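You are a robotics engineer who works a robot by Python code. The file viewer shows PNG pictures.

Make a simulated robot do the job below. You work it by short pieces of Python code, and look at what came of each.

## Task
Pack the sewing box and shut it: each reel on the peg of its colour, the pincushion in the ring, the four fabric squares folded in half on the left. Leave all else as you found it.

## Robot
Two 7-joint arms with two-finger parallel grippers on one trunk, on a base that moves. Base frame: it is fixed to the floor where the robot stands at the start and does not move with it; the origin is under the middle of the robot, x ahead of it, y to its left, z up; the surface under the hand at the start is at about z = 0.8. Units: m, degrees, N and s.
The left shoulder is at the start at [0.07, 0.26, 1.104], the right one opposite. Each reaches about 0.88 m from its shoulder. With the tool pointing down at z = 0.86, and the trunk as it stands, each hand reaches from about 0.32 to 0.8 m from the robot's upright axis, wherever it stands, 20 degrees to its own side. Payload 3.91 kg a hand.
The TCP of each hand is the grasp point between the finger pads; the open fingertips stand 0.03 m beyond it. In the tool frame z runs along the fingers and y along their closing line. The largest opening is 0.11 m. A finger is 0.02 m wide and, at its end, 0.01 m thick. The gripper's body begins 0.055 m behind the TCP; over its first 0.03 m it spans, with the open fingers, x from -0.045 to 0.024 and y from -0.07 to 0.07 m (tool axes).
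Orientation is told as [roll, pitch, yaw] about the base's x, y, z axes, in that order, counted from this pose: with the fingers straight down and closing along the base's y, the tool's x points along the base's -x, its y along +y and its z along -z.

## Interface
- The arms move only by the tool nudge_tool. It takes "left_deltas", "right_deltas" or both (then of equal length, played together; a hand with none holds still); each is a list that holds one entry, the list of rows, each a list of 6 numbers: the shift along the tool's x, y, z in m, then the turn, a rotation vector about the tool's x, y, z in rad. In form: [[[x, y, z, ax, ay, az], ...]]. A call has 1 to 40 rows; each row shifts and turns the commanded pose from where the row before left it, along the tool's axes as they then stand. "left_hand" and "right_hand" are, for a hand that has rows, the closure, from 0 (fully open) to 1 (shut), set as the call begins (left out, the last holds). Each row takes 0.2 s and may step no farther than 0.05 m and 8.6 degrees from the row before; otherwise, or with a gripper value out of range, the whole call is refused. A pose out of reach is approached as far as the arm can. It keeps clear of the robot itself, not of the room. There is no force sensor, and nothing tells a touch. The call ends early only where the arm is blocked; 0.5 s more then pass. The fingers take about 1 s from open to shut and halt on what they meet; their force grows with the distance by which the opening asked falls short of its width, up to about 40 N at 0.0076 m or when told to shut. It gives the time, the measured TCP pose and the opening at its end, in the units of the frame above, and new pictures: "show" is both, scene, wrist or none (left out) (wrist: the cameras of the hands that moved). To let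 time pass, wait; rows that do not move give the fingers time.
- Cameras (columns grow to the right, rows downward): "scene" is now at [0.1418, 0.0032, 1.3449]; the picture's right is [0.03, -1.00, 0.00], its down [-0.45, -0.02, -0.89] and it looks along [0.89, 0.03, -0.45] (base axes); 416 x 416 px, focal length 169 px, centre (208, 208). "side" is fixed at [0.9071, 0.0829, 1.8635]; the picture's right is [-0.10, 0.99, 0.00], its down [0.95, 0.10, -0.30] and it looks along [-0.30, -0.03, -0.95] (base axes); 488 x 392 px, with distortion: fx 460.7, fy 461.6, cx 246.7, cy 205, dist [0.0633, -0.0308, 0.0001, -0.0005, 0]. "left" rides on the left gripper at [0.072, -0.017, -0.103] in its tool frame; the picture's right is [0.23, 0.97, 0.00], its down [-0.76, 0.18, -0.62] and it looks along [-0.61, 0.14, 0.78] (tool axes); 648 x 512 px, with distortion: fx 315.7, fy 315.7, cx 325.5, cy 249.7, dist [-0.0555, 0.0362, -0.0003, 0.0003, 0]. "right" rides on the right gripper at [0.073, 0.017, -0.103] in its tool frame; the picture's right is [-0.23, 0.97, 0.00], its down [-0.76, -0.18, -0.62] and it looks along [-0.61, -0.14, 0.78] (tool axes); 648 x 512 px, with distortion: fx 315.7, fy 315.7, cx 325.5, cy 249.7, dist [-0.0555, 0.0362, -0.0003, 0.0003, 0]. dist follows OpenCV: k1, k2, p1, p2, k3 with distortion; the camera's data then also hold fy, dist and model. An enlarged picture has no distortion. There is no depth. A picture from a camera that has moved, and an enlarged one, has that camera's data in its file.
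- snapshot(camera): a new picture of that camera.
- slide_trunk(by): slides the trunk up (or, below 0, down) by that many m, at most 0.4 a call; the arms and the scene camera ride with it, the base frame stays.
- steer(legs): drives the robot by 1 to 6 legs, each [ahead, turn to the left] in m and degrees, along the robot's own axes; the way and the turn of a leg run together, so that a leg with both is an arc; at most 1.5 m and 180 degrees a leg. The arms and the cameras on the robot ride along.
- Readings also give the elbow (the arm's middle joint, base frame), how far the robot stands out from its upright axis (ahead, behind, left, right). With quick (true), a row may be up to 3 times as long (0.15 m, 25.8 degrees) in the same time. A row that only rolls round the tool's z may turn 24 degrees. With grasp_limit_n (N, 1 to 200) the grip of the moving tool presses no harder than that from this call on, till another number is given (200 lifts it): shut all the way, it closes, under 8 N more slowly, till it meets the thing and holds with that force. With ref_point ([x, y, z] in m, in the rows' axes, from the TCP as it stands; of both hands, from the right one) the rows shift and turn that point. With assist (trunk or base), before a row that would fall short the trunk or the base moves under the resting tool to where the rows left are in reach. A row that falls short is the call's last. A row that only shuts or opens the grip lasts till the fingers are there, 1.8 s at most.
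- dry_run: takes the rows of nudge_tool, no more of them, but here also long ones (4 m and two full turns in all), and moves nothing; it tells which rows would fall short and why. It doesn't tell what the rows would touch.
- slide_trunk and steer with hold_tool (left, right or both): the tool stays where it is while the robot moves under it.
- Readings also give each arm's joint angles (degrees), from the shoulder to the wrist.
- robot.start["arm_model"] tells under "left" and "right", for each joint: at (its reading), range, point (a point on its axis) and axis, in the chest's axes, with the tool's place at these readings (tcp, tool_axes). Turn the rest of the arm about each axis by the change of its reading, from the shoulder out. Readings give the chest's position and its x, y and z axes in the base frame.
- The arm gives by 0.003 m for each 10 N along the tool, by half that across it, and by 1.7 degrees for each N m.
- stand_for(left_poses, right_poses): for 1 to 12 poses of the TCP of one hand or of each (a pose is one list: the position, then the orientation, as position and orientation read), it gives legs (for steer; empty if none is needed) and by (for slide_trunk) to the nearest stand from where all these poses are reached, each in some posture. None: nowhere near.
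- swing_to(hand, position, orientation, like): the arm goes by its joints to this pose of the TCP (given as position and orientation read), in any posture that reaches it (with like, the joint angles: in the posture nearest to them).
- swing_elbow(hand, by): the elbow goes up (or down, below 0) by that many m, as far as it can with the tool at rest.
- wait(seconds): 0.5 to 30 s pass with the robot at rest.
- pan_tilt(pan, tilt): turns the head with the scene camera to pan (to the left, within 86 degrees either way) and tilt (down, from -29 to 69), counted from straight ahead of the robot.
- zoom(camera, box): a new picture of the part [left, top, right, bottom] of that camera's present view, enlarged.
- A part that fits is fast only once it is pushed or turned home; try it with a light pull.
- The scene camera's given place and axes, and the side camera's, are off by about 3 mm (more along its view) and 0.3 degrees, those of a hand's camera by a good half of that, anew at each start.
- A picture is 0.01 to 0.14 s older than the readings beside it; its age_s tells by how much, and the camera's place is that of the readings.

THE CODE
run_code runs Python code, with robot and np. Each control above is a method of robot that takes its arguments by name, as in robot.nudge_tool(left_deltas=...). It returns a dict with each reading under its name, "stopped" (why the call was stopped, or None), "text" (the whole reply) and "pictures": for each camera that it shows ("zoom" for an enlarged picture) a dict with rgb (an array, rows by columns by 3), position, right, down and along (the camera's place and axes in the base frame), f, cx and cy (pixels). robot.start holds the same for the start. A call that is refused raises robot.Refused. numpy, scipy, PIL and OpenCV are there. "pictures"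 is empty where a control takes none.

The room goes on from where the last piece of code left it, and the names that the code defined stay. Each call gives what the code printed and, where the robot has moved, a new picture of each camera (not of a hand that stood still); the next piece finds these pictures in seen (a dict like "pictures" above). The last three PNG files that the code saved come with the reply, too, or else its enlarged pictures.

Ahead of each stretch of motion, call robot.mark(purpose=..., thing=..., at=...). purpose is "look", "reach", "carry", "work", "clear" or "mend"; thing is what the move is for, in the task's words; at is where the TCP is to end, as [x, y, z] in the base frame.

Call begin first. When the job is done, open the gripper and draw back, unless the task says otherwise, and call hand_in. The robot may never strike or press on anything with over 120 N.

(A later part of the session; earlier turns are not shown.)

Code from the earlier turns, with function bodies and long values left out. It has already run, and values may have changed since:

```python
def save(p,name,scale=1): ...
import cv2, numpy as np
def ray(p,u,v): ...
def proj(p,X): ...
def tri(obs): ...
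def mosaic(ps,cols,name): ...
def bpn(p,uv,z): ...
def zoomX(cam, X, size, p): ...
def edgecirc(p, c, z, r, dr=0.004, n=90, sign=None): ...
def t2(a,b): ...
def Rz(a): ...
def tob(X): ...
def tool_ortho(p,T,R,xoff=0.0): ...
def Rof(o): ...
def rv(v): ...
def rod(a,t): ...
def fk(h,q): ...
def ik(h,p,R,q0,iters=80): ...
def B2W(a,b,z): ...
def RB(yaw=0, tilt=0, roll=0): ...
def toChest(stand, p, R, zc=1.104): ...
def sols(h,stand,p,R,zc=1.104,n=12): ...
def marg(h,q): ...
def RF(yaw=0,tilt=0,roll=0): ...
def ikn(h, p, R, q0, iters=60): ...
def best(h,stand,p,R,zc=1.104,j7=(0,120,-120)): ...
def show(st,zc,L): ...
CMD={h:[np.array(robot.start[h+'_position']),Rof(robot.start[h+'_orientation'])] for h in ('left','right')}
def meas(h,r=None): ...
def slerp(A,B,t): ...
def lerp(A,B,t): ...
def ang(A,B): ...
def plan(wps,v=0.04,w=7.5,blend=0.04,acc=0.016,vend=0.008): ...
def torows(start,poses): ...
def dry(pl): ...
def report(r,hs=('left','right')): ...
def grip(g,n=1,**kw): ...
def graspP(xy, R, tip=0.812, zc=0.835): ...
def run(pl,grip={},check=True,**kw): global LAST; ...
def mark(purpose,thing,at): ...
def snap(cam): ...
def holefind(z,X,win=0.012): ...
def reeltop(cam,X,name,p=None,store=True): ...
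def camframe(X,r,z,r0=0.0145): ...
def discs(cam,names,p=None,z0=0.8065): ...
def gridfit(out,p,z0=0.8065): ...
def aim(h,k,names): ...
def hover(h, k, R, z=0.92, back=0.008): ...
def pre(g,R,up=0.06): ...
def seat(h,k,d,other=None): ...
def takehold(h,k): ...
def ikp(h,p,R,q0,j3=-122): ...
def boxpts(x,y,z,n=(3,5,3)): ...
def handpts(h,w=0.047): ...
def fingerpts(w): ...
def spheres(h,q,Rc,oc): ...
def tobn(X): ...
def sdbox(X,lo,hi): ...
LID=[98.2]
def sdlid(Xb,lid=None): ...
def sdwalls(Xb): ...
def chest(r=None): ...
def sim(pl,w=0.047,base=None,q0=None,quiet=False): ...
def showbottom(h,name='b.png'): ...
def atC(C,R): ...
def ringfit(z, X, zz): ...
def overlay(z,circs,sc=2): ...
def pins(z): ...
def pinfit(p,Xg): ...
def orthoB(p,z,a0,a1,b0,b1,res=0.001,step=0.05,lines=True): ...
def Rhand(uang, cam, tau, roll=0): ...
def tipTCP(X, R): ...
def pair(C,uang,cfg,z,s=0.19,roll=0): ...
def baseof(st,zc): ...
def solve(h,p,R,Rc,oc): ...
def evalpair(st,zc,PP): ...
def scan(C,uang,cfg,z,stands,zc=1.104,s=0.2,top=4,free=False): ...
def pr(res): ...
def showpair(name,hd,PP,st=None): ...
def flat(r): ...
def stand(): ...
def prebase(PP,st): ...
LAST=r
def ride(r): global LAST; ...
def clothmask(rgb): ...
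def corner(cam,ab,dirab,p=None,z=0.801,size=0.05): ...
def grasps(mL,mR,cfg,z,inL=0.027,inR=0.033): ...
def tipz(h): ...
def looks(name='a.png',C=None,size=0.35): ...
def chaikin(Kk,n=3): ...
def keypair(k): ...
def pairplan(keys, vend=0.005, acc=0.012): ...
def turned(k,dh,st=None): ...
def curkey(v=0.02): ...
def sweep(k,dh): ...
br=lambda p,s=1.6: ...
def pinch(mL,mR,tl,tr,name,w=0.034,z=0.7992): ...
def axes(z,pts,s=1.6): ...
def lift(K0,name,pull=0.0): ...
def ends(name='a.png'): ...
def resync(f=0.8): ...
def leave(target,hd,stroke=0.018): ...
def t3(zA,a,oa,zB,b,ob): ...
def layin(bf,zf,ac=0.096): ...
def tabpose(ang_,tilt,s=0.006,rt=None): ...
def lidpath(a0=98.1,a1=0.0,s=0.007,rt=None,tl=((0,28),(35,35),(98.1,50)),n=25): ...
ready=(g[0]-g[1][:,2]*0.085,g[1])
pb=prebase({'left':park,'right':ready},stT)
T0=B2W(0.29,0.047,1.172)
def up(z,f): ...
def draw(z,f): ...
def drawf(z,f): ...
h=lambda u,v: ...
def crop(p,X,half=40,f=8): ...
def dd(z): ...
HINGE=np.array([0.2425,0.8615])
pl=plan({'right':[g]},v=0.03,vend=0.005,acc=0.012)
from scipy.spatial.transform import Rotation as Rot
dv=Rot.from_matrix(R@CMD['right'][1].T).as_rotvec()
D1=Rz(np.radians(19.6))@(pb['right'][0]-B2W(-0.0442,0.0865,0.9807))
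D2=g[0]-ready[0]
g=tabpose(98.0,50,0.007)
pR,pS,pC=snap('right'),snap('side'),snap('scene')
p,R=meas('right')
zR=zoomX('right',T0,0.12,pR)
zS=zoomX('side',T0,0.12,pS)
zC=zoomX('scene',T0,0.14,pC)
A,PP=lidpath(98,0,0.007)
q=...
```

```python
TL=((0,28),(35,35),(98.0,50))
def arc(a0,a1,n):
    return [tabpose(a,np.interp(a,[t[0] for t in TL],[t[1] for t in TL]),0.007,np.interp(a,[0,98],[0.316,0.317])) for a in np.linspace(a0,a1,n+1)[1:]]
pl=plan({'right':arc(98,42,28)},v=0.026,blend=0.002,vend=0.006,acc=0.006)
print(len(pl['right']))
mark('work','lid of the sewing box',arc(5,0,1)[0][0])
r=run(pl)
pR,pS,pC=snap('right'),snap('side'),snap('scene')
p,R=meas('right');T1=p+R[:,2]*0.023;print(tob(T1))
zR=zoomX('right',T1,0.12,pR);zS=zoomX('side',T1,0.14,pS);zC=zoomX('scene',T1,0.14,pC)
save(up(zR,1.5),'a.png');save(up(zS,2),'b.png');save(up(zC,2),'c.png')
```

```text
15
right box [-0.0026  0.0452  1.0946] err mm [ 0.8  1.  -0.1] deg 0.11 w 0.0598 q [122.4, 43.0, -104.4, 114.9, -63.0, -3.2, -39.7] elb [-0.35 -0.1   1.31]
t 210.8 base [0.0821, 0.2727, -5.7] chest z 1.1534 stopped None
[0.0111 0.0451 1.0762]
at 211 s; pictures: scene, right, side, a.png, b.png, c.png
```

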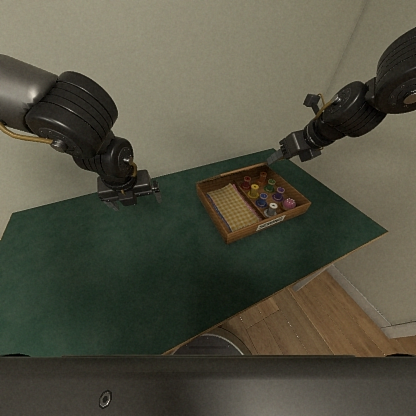

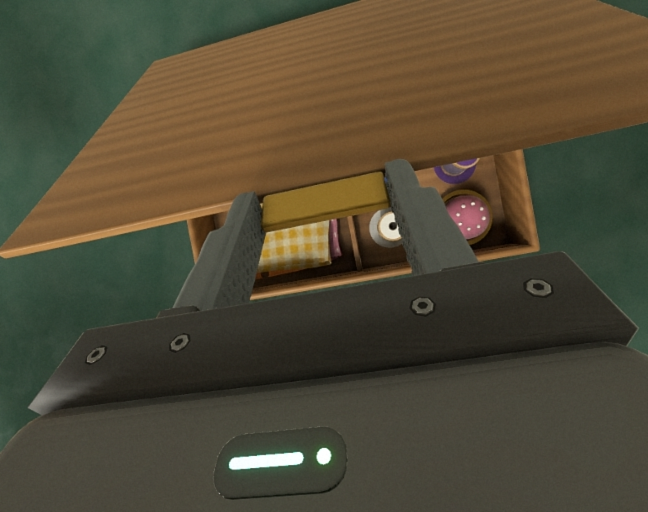

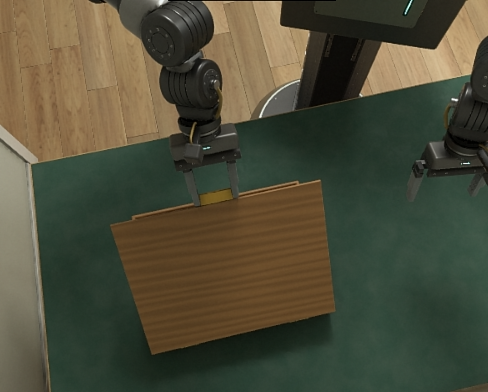

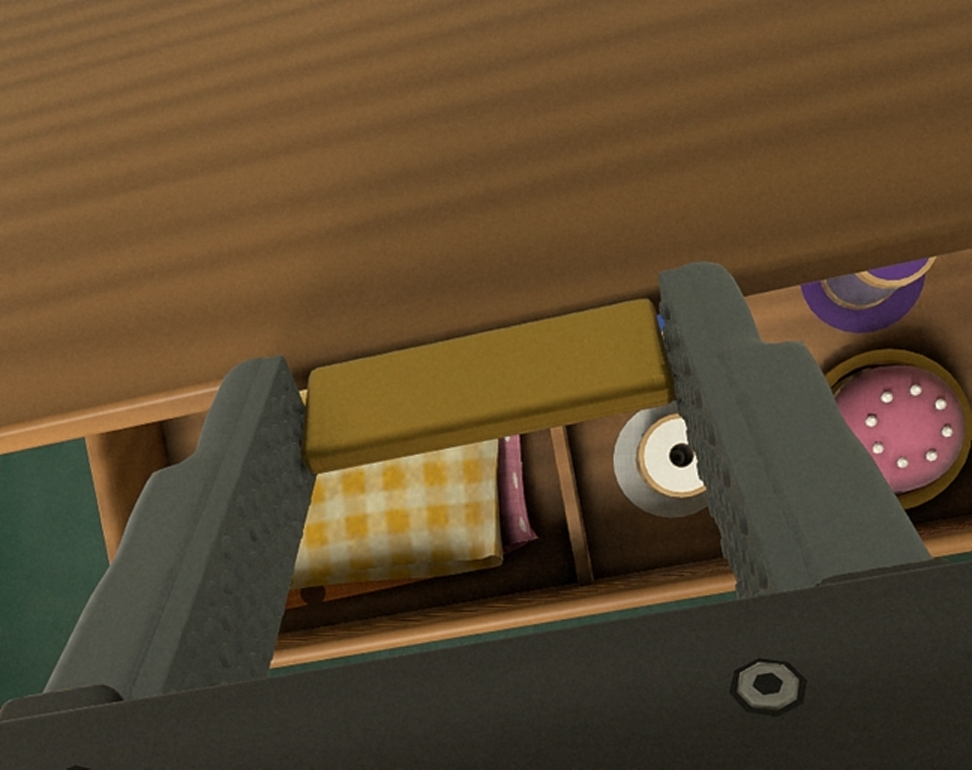

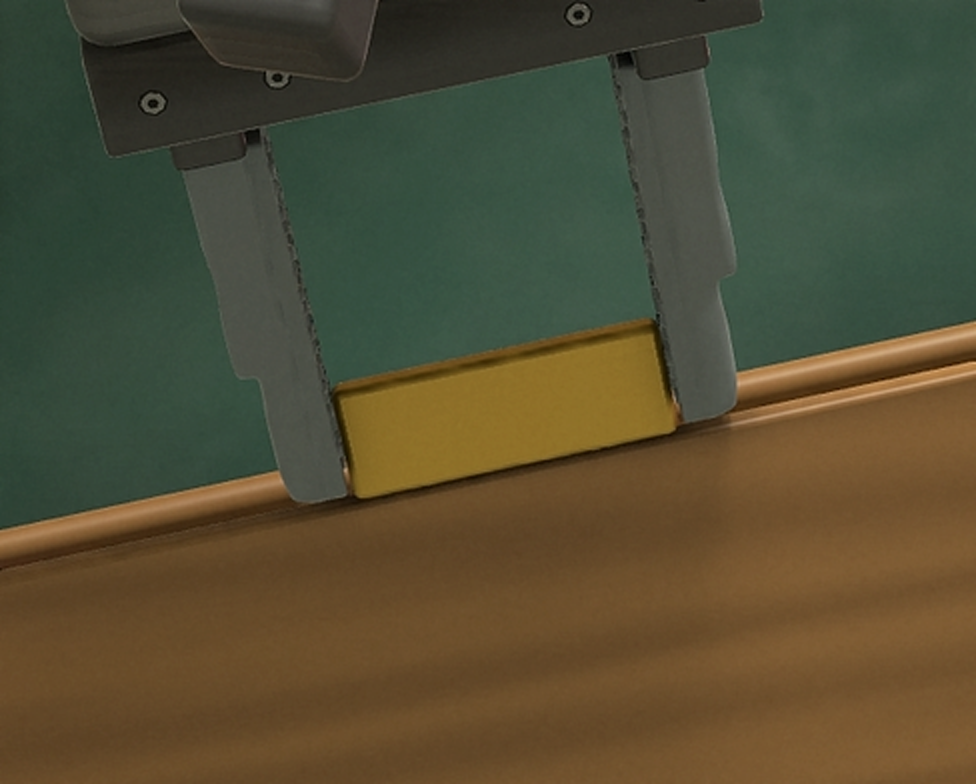

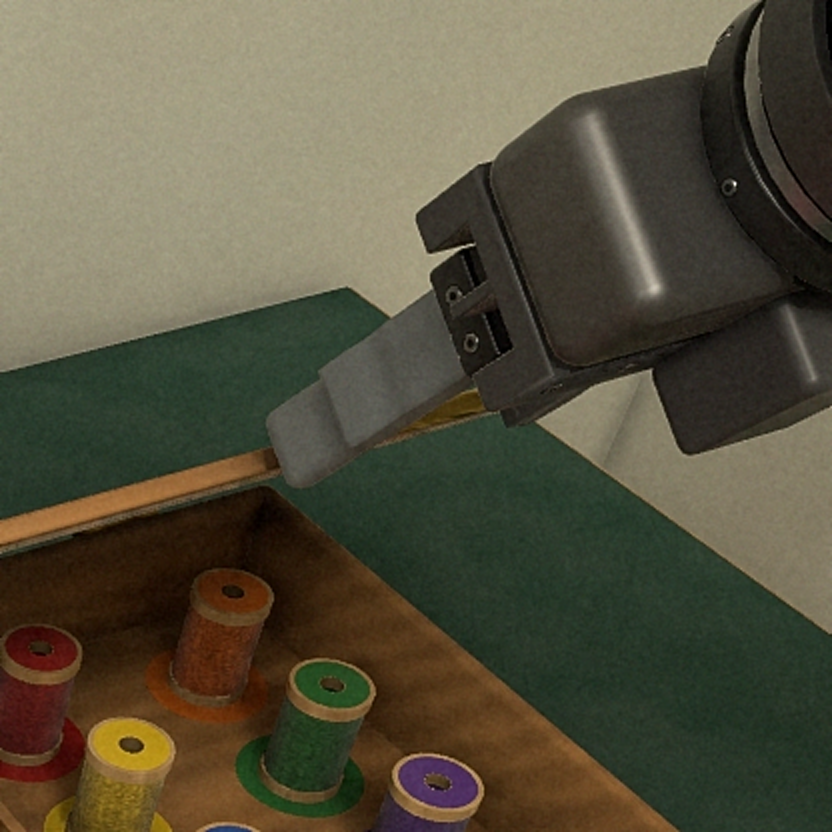

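```python
def lidfit(z,pts,f):
    out=[]
    for (u,v),b in pts:
        r_=ray(z,u/f-0.5,v/f-0.5);o_=np.array(z['position']);ob=tob(o_);rb=tob(o_+r_)-ob
        out.append((ob,rb))
    return out
# the tab's top face: two corners 0.06 apart at one (a,z)
def pairfit(z,uvL,uvR,f,wd):
    from scipy.optimize import least_squares
    def res(x): return np.r_[proj(z,B2W(x[0],x[1]+wd/2,x[2]))[0]-(np.array(uvL)/f-0.5),proj(z,B2W(x[0],x[1]-wd/2,x[2]))[0]-(np.array(uvR)/f-0.5)]
    s=least_squares(res,tob(T1));return s.x,np.abs(s.fun).max()
for nm,l,r_ in(('tip top',(306,447),(668,372)),('foot top',(311,369),(649,297))):
    x,e=pairfit(zR,l,r_,1.5,0.06);d=x[[0,2]]-HINGE;print(nm,x.round(4),round(e,1),'r',np.hypot(*d).round(4),'ang',np.degrees(np.arctan2(d[1],-d[0])).round(2))
for nm,a_,b_ in(('tip L',(306,447),(657,326)),('tip R',(668,372),(335,395)),('foot L',(311,369),(678,428)),('foot R',(649,297),(356,499))):
    X,e=tri([(zR,a_[0]/1.5-0.5,a_[1]/1.5-0.5),(zS,b_[0]/2-0.5,b_[1]/2-0.5)]);x=tob(X);d=x[[0,2]]-HINGE;print(nm,x,np.round(e,4),'r',np.hypot(*d).round(4),'ang',np.degrees(np.arctan2(d[1],-d[0])).round(2))
d=tob(T1)[[0,2]]-HINGE;print('c r',np.hypot(*d).round(4),'ang',np.degrees(np.arctan2(d[1],-d[0])).round(2))
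zI=zoomX('scene',B2W(0.1,0.05,0.84),0.33,pC);save(up(zI,2.5),'a.png')
```

```text
tip top [0.0081 0.0469 1.0749] 0.6 r 0.317 ang 42.32
foot top [0.0223 0.0469 1.0641] 0.2 r 0.2992 ang 42.63
tip L [0.0072 0.0764 1.0783] [0.0007 0.0007] r 0.3199 ang 42.66
tip R [0.0076 0.0178 1.0806] [0.0005 0.0005] r 0.3212 ang 43.01
foot L [0.0222 0.0769 1.0649] [0.0002 0.0002] r 0.2998 ang 42.71
foot R [0.0223 0.0173 1.0644] [0.0004 0.0004] r 0.2995 ang 42.66
c r 0.3156 ang 42.86
at 211 s; pictures: a.png
```

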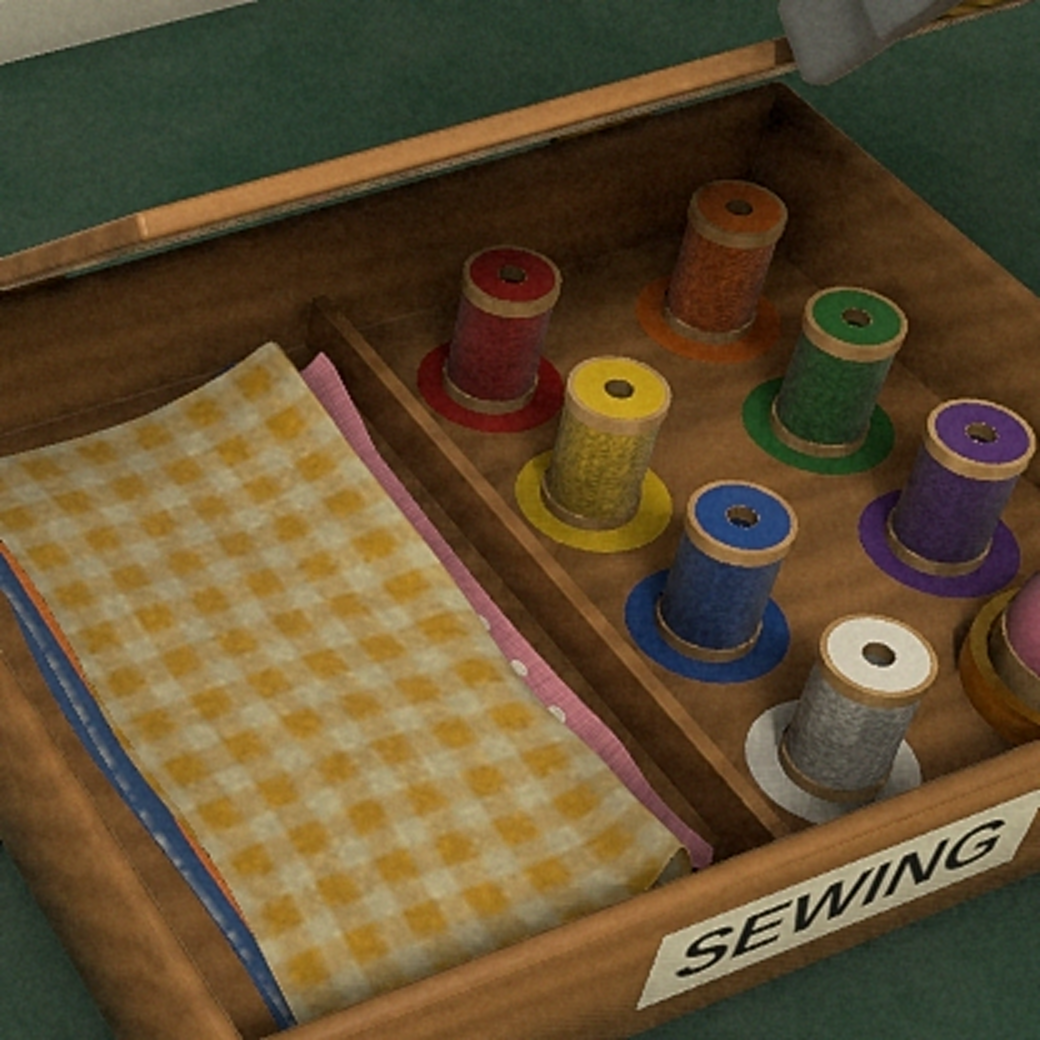

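```python
PP=arc(42,0.25,21);vs=np.interp(np.arange(21),[0,14,18,20],[0.026,0.026,0.012,0.006])
pl=plan({'right':PP},v=vs,blend=0.002,vend=0.003,acc=0.006)
print(len(pl['right']))
r=run(pl)
pR,pS,pC=snap('right'),snap('side'),snap('scene')
p,R=meas('right');T1=p+R[:,2]*0.023;print(tob(T1))
zR=zoomX('right',T1,0.14,pR);zC=zoomX('scene',B2W(0.05,0.12,0.85),0.4,pC);zC2=zoomX('scene',B2W(-0.055,0.16,0.85),0.18,pC)
save(up(zR,1.5),'a.png');save(up(zC,2.4),'b.png');save(up(zC2,2.4),'c.png')
```

```text
14
right box [-0.0829  0.045   0.8896] err mm [1.2 0.9 2.4] deg 0.56 w 0.0598 q [101.8, 49.1, -113.7, 126.4, -54.4, -24.3, -43.1] elb [-0.35 -0.13  1.2 ]
t 213.9 base [0.0821, 0.2727, -5.7] chest z 1.1538 stopped None
[-0.0719  0.045   0.8694]
at 214 s; pictures: scene, right, side, a.png, b.png, c.png
```

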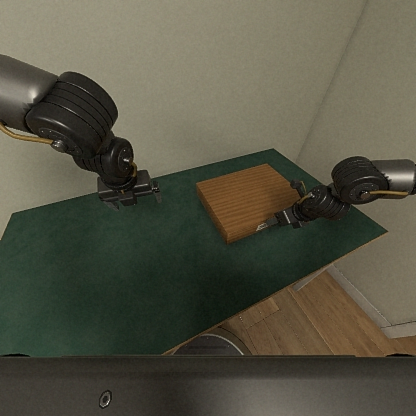

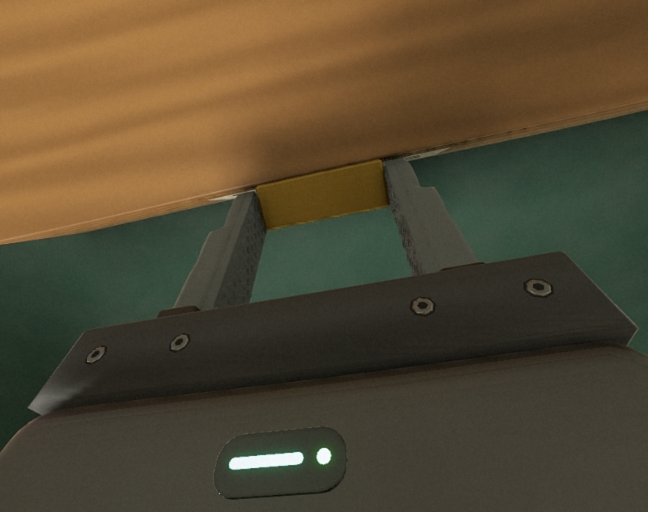

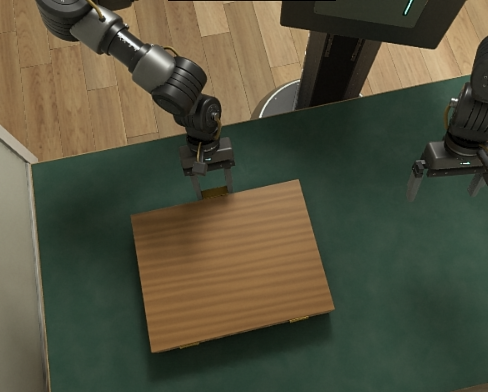

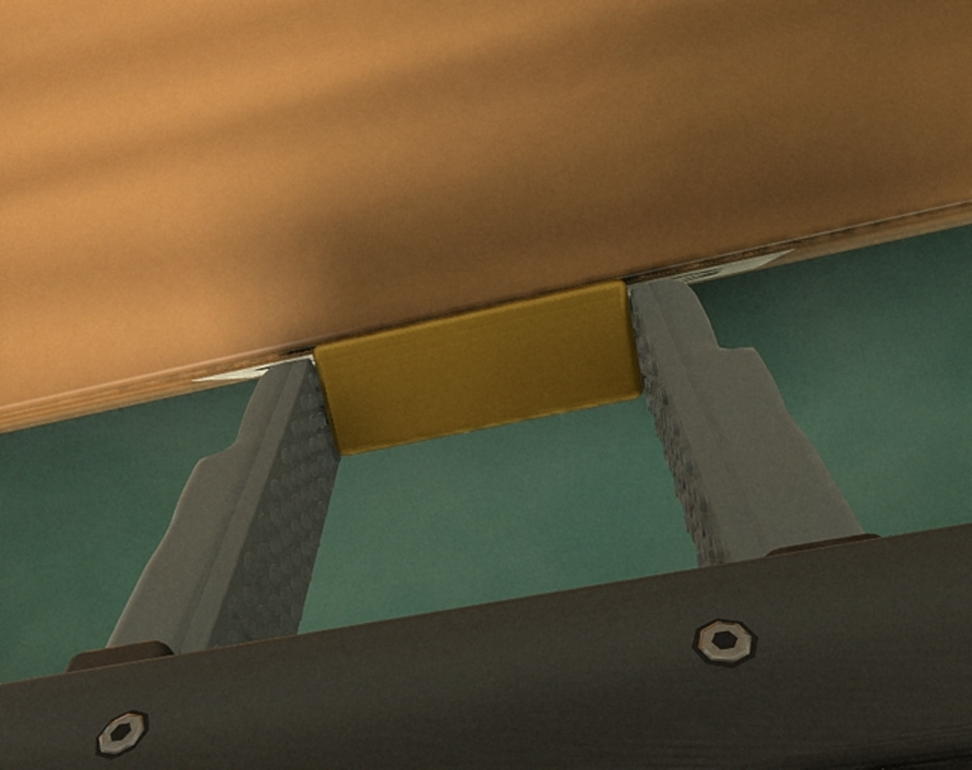

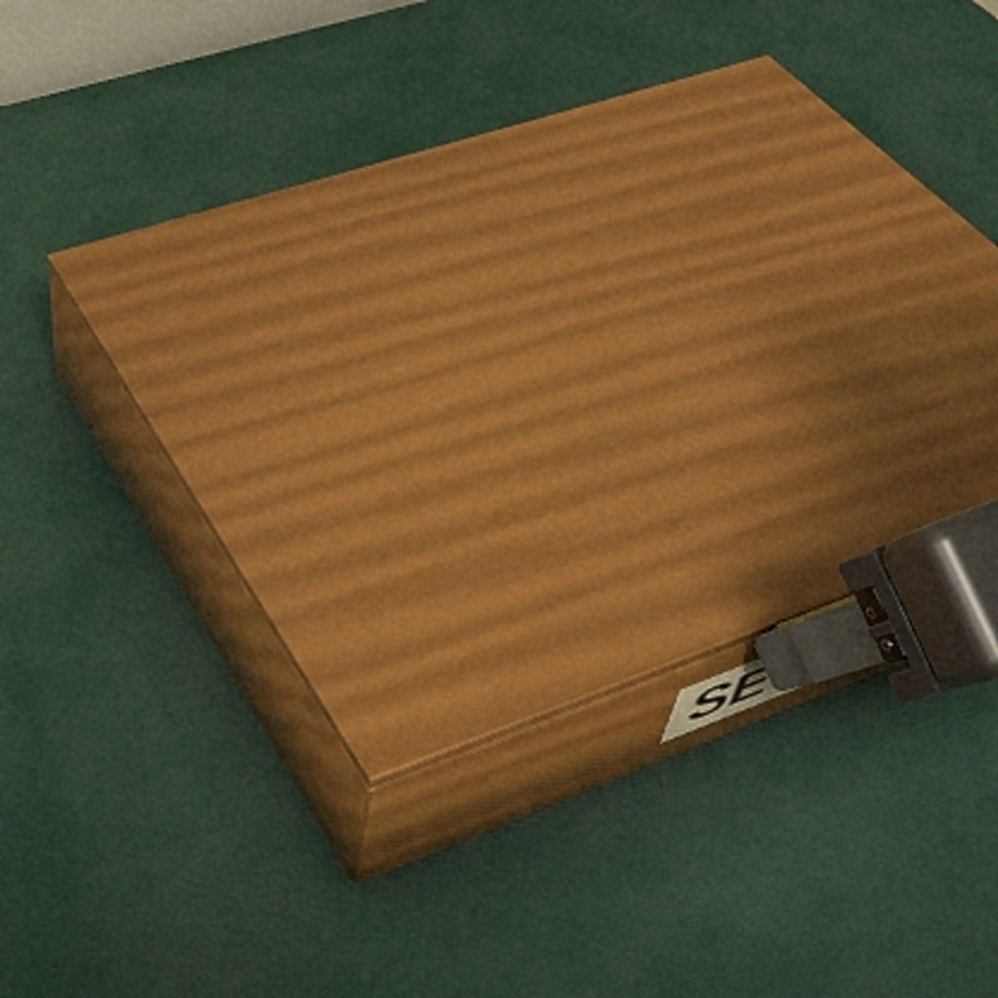

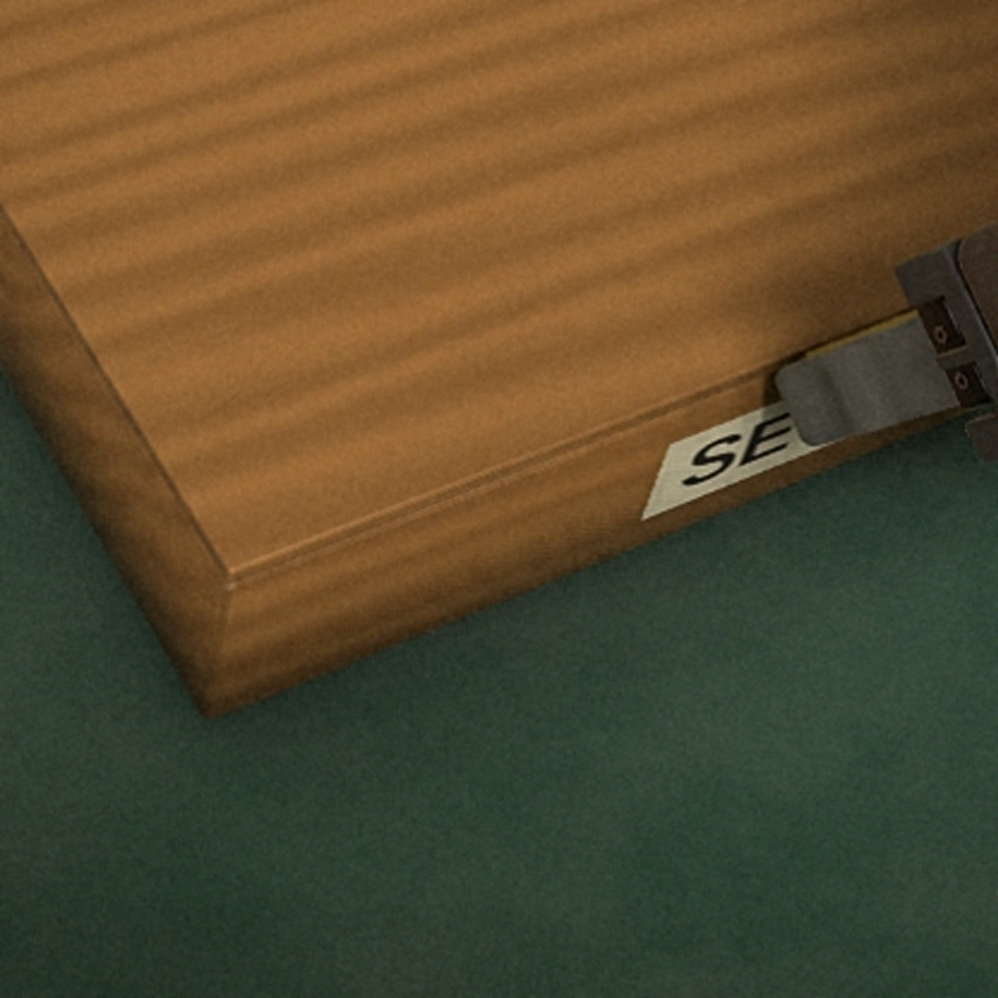

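```python
p0,R0=CMD['right']
end=(B2W(-0.14,0.0,1.03),RF(-8,25))
pl=plan({'right':[(p0-R0[:,2]*0.05,R0),end]},v=[0.025,0.04],blend=0.025,vend=0.008,acc=0.012)
LID[0]=0;o,q=sim(pl,w=0.11)
print(dry(pl)['text'])
mark('clear','lid of the sewing box',end[0])
pl['right']=[(p0,R0)]*3+pl['right']
r=run(pl,{'right':0.11})
pR,pS,pC,pL=snap('right'),snap('side'),snap('scene'),snap('left')
zC=zoomX('scene',B2W(0.08,0.05,0.85),0.5,pC);zR=zoomX('right',B2W(-0.056,0.047,0.85),0.3,pR);zL=zoomX('left',B2W(0.09,0.2425,0.85),0.3,pL)
save(up(zC,2.4),'a.png');save(up(zR,1.5),'b.png');save(up(zL,1.5),'c.png')
```

```text
26 rows {'left lid': (0.207, 0), 'left body-wall': (0.266, 0), 'left finger-wall': (0.215, 0), 'left body z': (1.056, 0), 'left margin': (13.409, 0), 'right lid': (0.01, 0), 'right body-wall': (0.107, 0), 'right finger-wall': (0.022, 0), 'right body z': (0.927, 0), 'right margin': (3.001, 25), 'arms': (0.338, 0)} {'left': array([ 132.,   22., -122.,  131.,  -65.,    3.,   28.]), 'right': array([ 127.,   77., -122.,  141.,  -43.,  -21.,  110.])}
dry {'right': 26} every row is in reach
every row is in reach
right box [-0.1396  0.0006  1.0305] err mm [0.2 0.7 0.5] deg 161.97 w 0.1095 q [114.1, 77.7, -105.0, 141.3, -48.5, -20.7, 111.8] elb [-0.54 -0.15  1.19]
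t 220.6 base [0.0821, 0.2727, -5.7] chest z 1.1539 stopped None
at 221 s; pictures: scene, right, side, a.png, b.png, c.png
```

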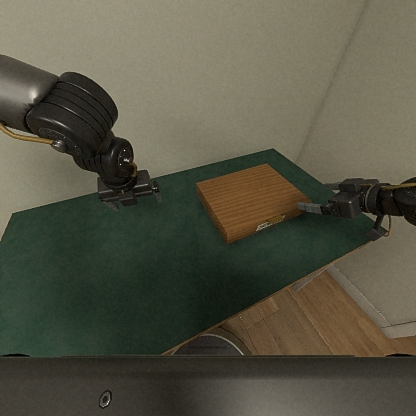

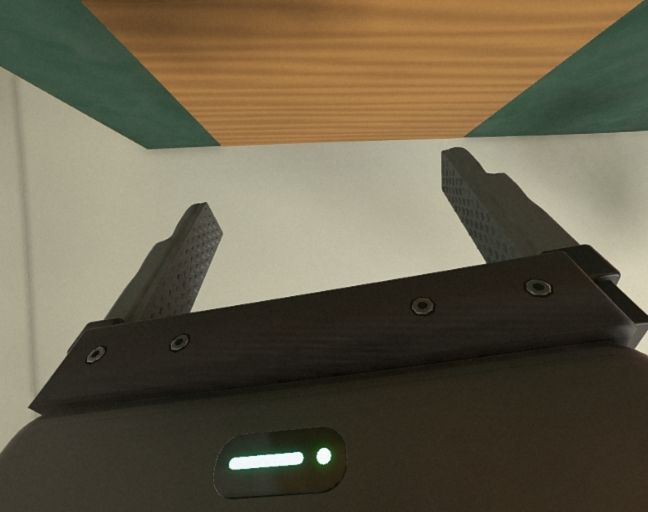

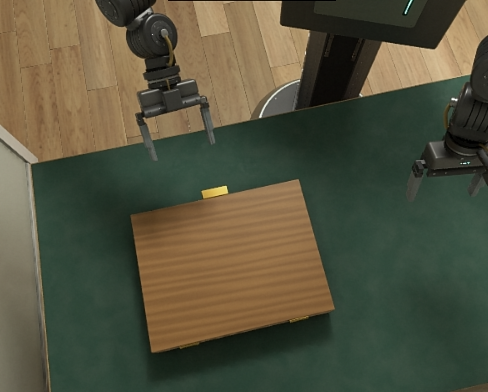

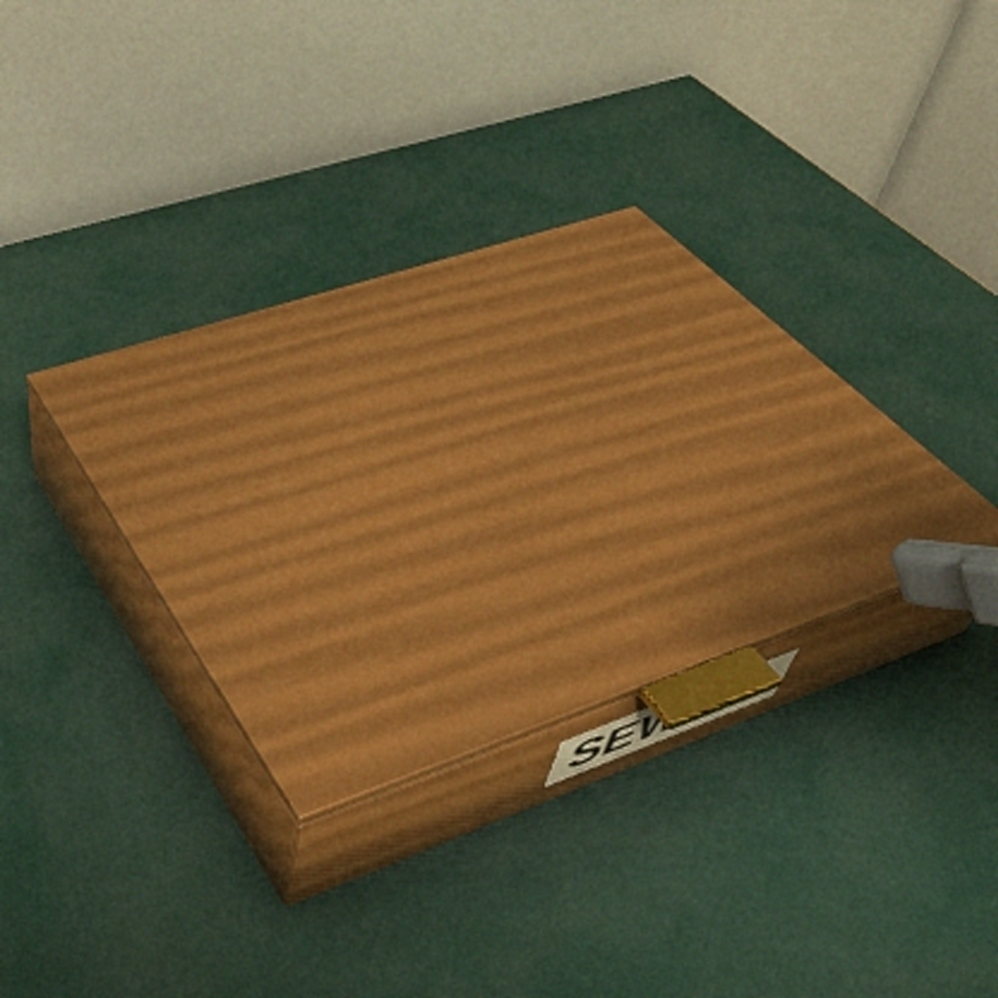

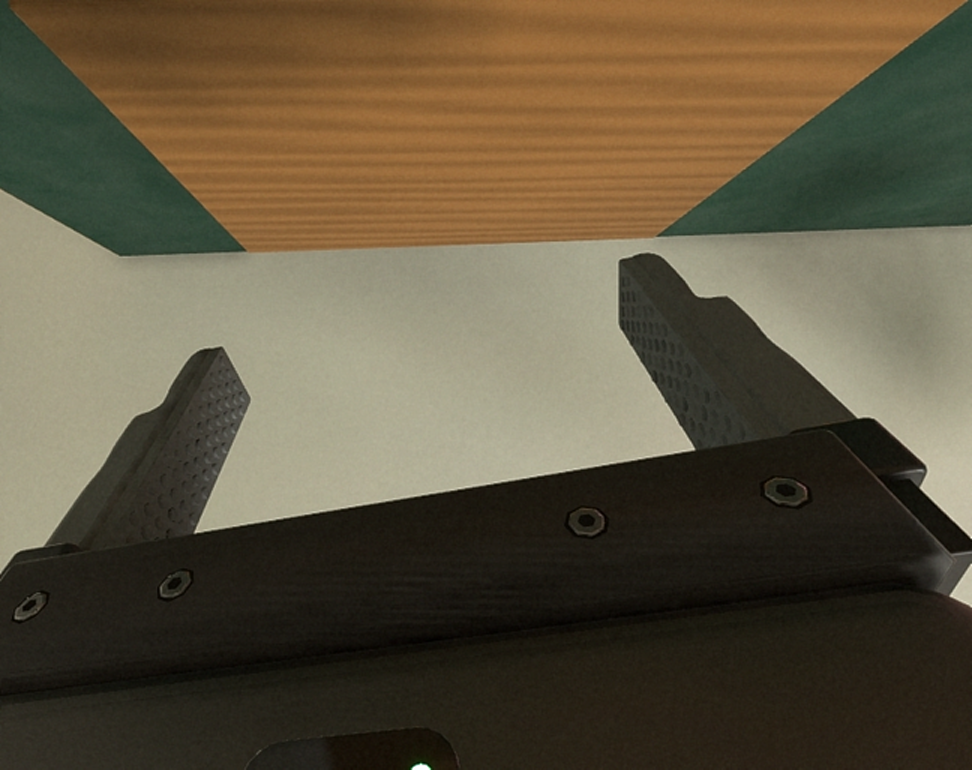

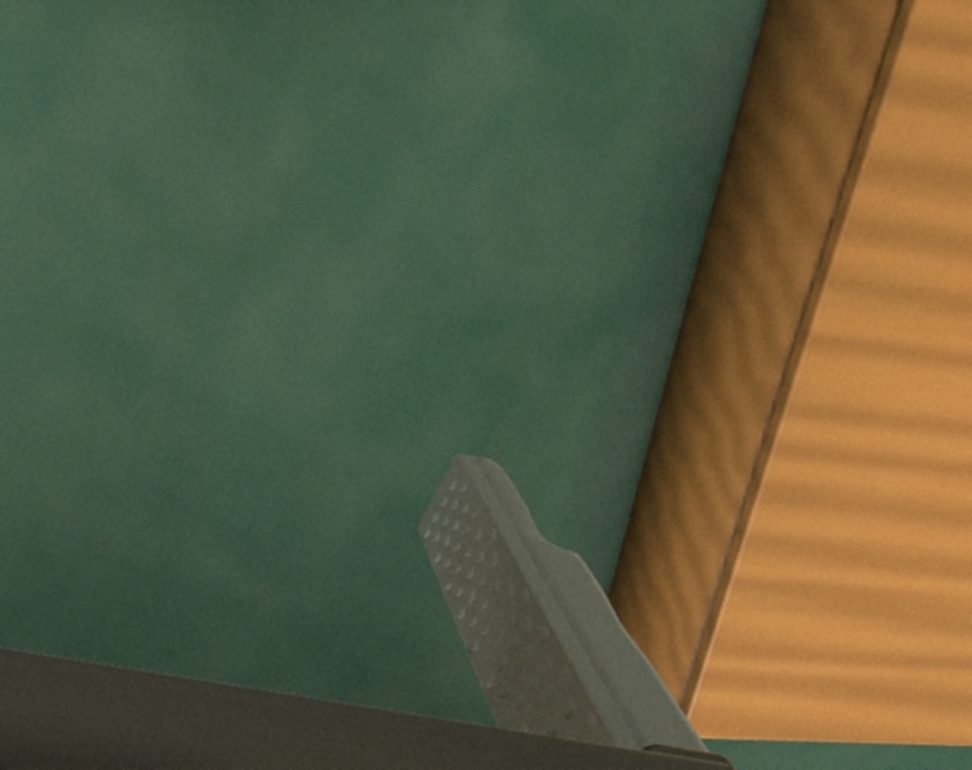

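```python
print(LAST['text'])
s0=robot.start['pictures']['side'];s1=snap('side')
mosaic([up(s0,1.9),up(s1,1.9)],2,'a.png')
o0=orthoB(s0,0.86,-0.12,0.3,-0.22,0.32,0.0007,0.05);o1=orthoB(s1,0.87,-0.12,0.3,-0.22,0.32,0.0007,0.05)
mosaic([o0,o1],2,'b.png')
print('lowest model clearance on the retreat',{k:v for k,v in o.items() if k.startswith('right')})
```

```text
time_s: 220.6
left_position: [0.5667, 0.4296, 1.0189]
left_orientation: [-0.3, 20.4, -169.7]
left_gripper_width: 0.1099
left_joint angles: [128.1, 24.4, -115.7, 131.1, -71.4, 2.7, 27.9]
left_elbow: [0.476, 0.627, 1.363]
right_position: [0.5209, -0.0922, 1.0305]
right_orientation: [-12.6, -51.1, 37.1]
right_gripper_width: 0.1095
right_joint angles: [114.1, 77.7, -105.0, 141.3, -48.5, -20.7, 111.8]
right_elbow: [0.194, -0.365, 1.192]
right joints allow a turn about the tool's z of: [60.0, -280.0]
trunk travel left (down, up): [-0.664, 0.276]
robot x, y, heading: [0.0821, 0.2727, -5.7]
stands out: [0.53, 0.28, 0.46, 0.69]
chest position: [0.0811, 0.2722, 1.1539]
chest axes: [[0.9954, -0.096, 0.0], [0.096, 0.9954, 0.0], [0.0, 0.0, 1.0]]
head pan, tilt: [0.1, 48.0]
lowest model clearance on the retreat {'right lid': (0.01, 0), 'right body-wall': (0.107, 0), 'right finger-wall': (0.022, 0), 'right body z': (0.927, 0), 'right margin': (3.001, 25)}
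at 221 s; pictures: a.png, b.png
```

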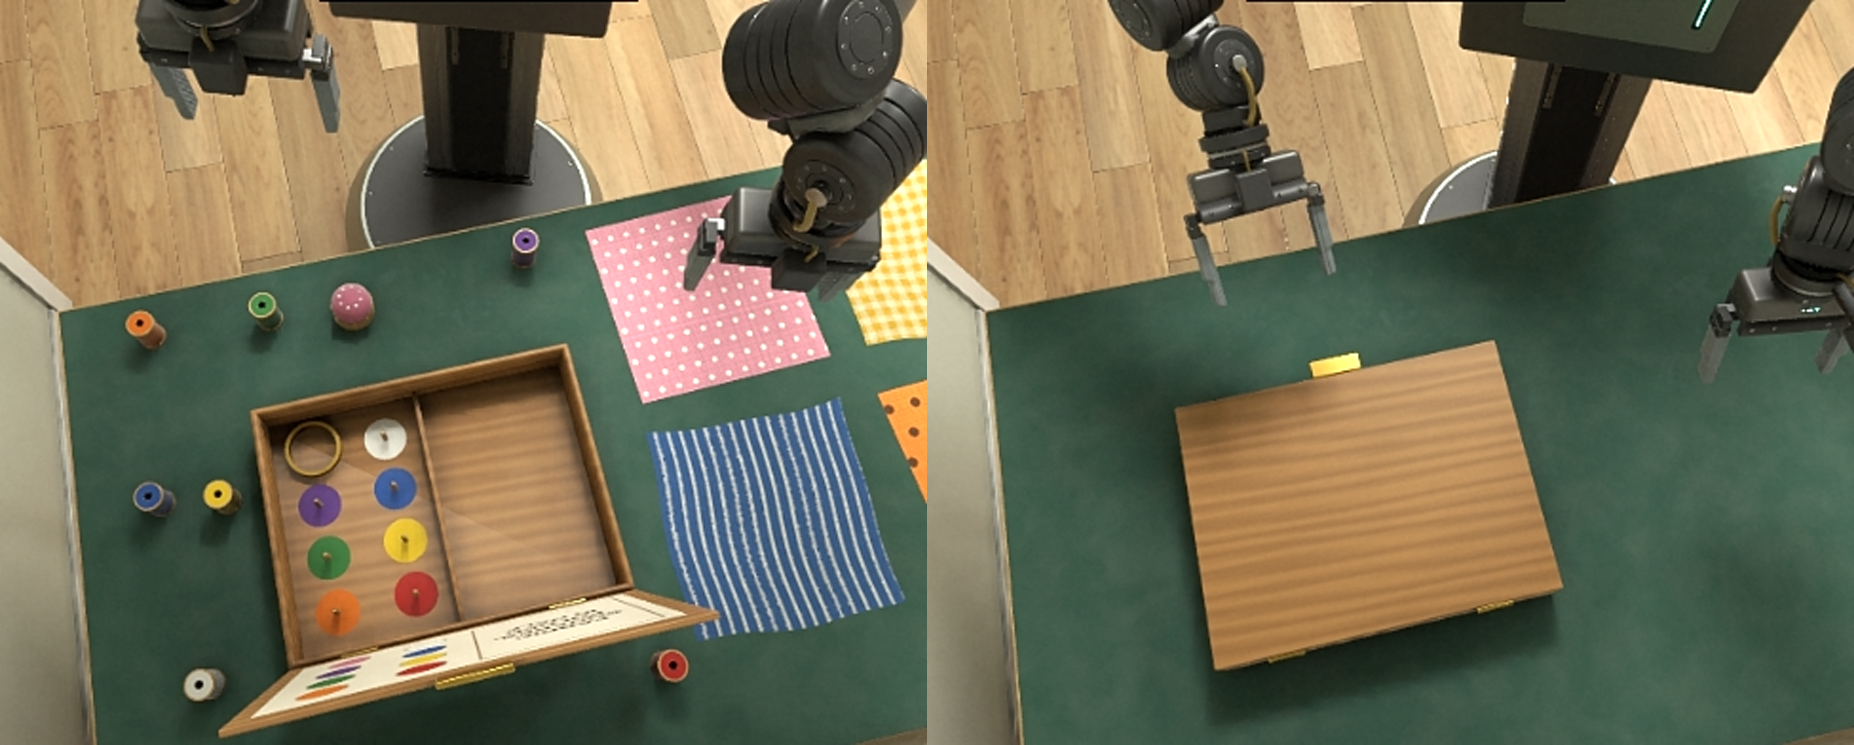

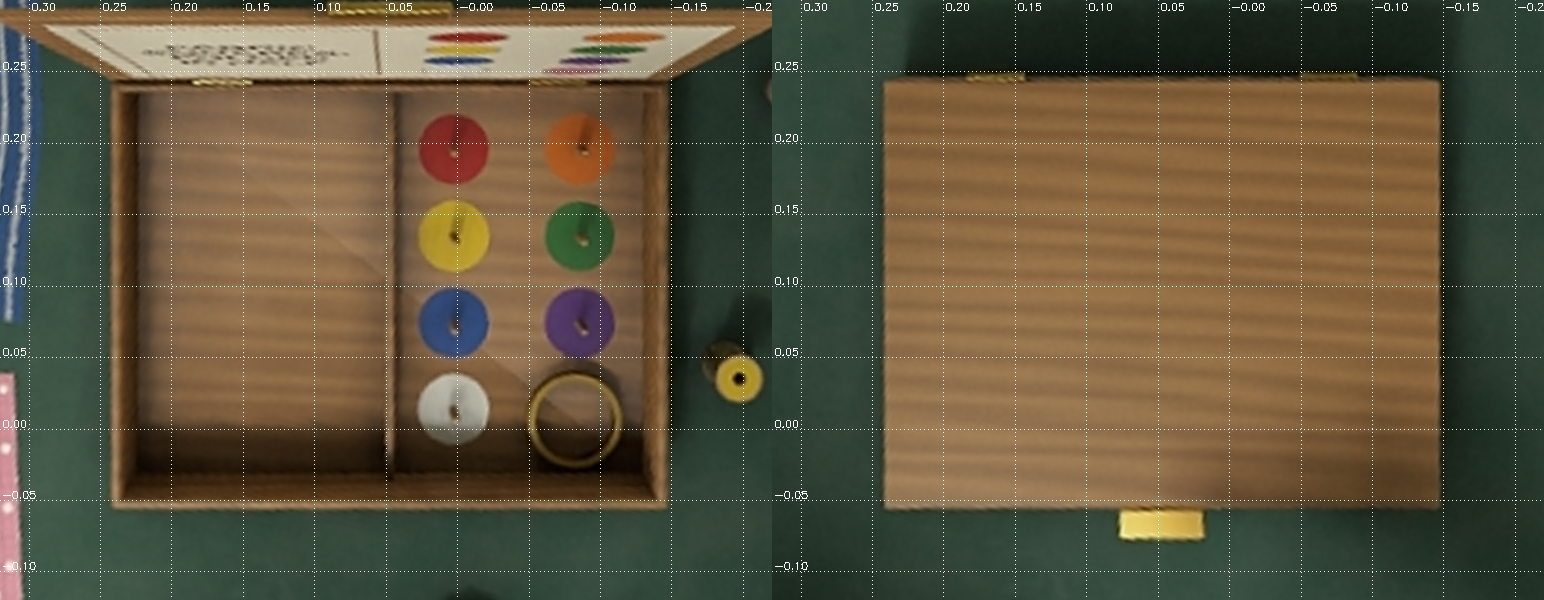

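Request:
hand_in()

```text
Handed in.
```

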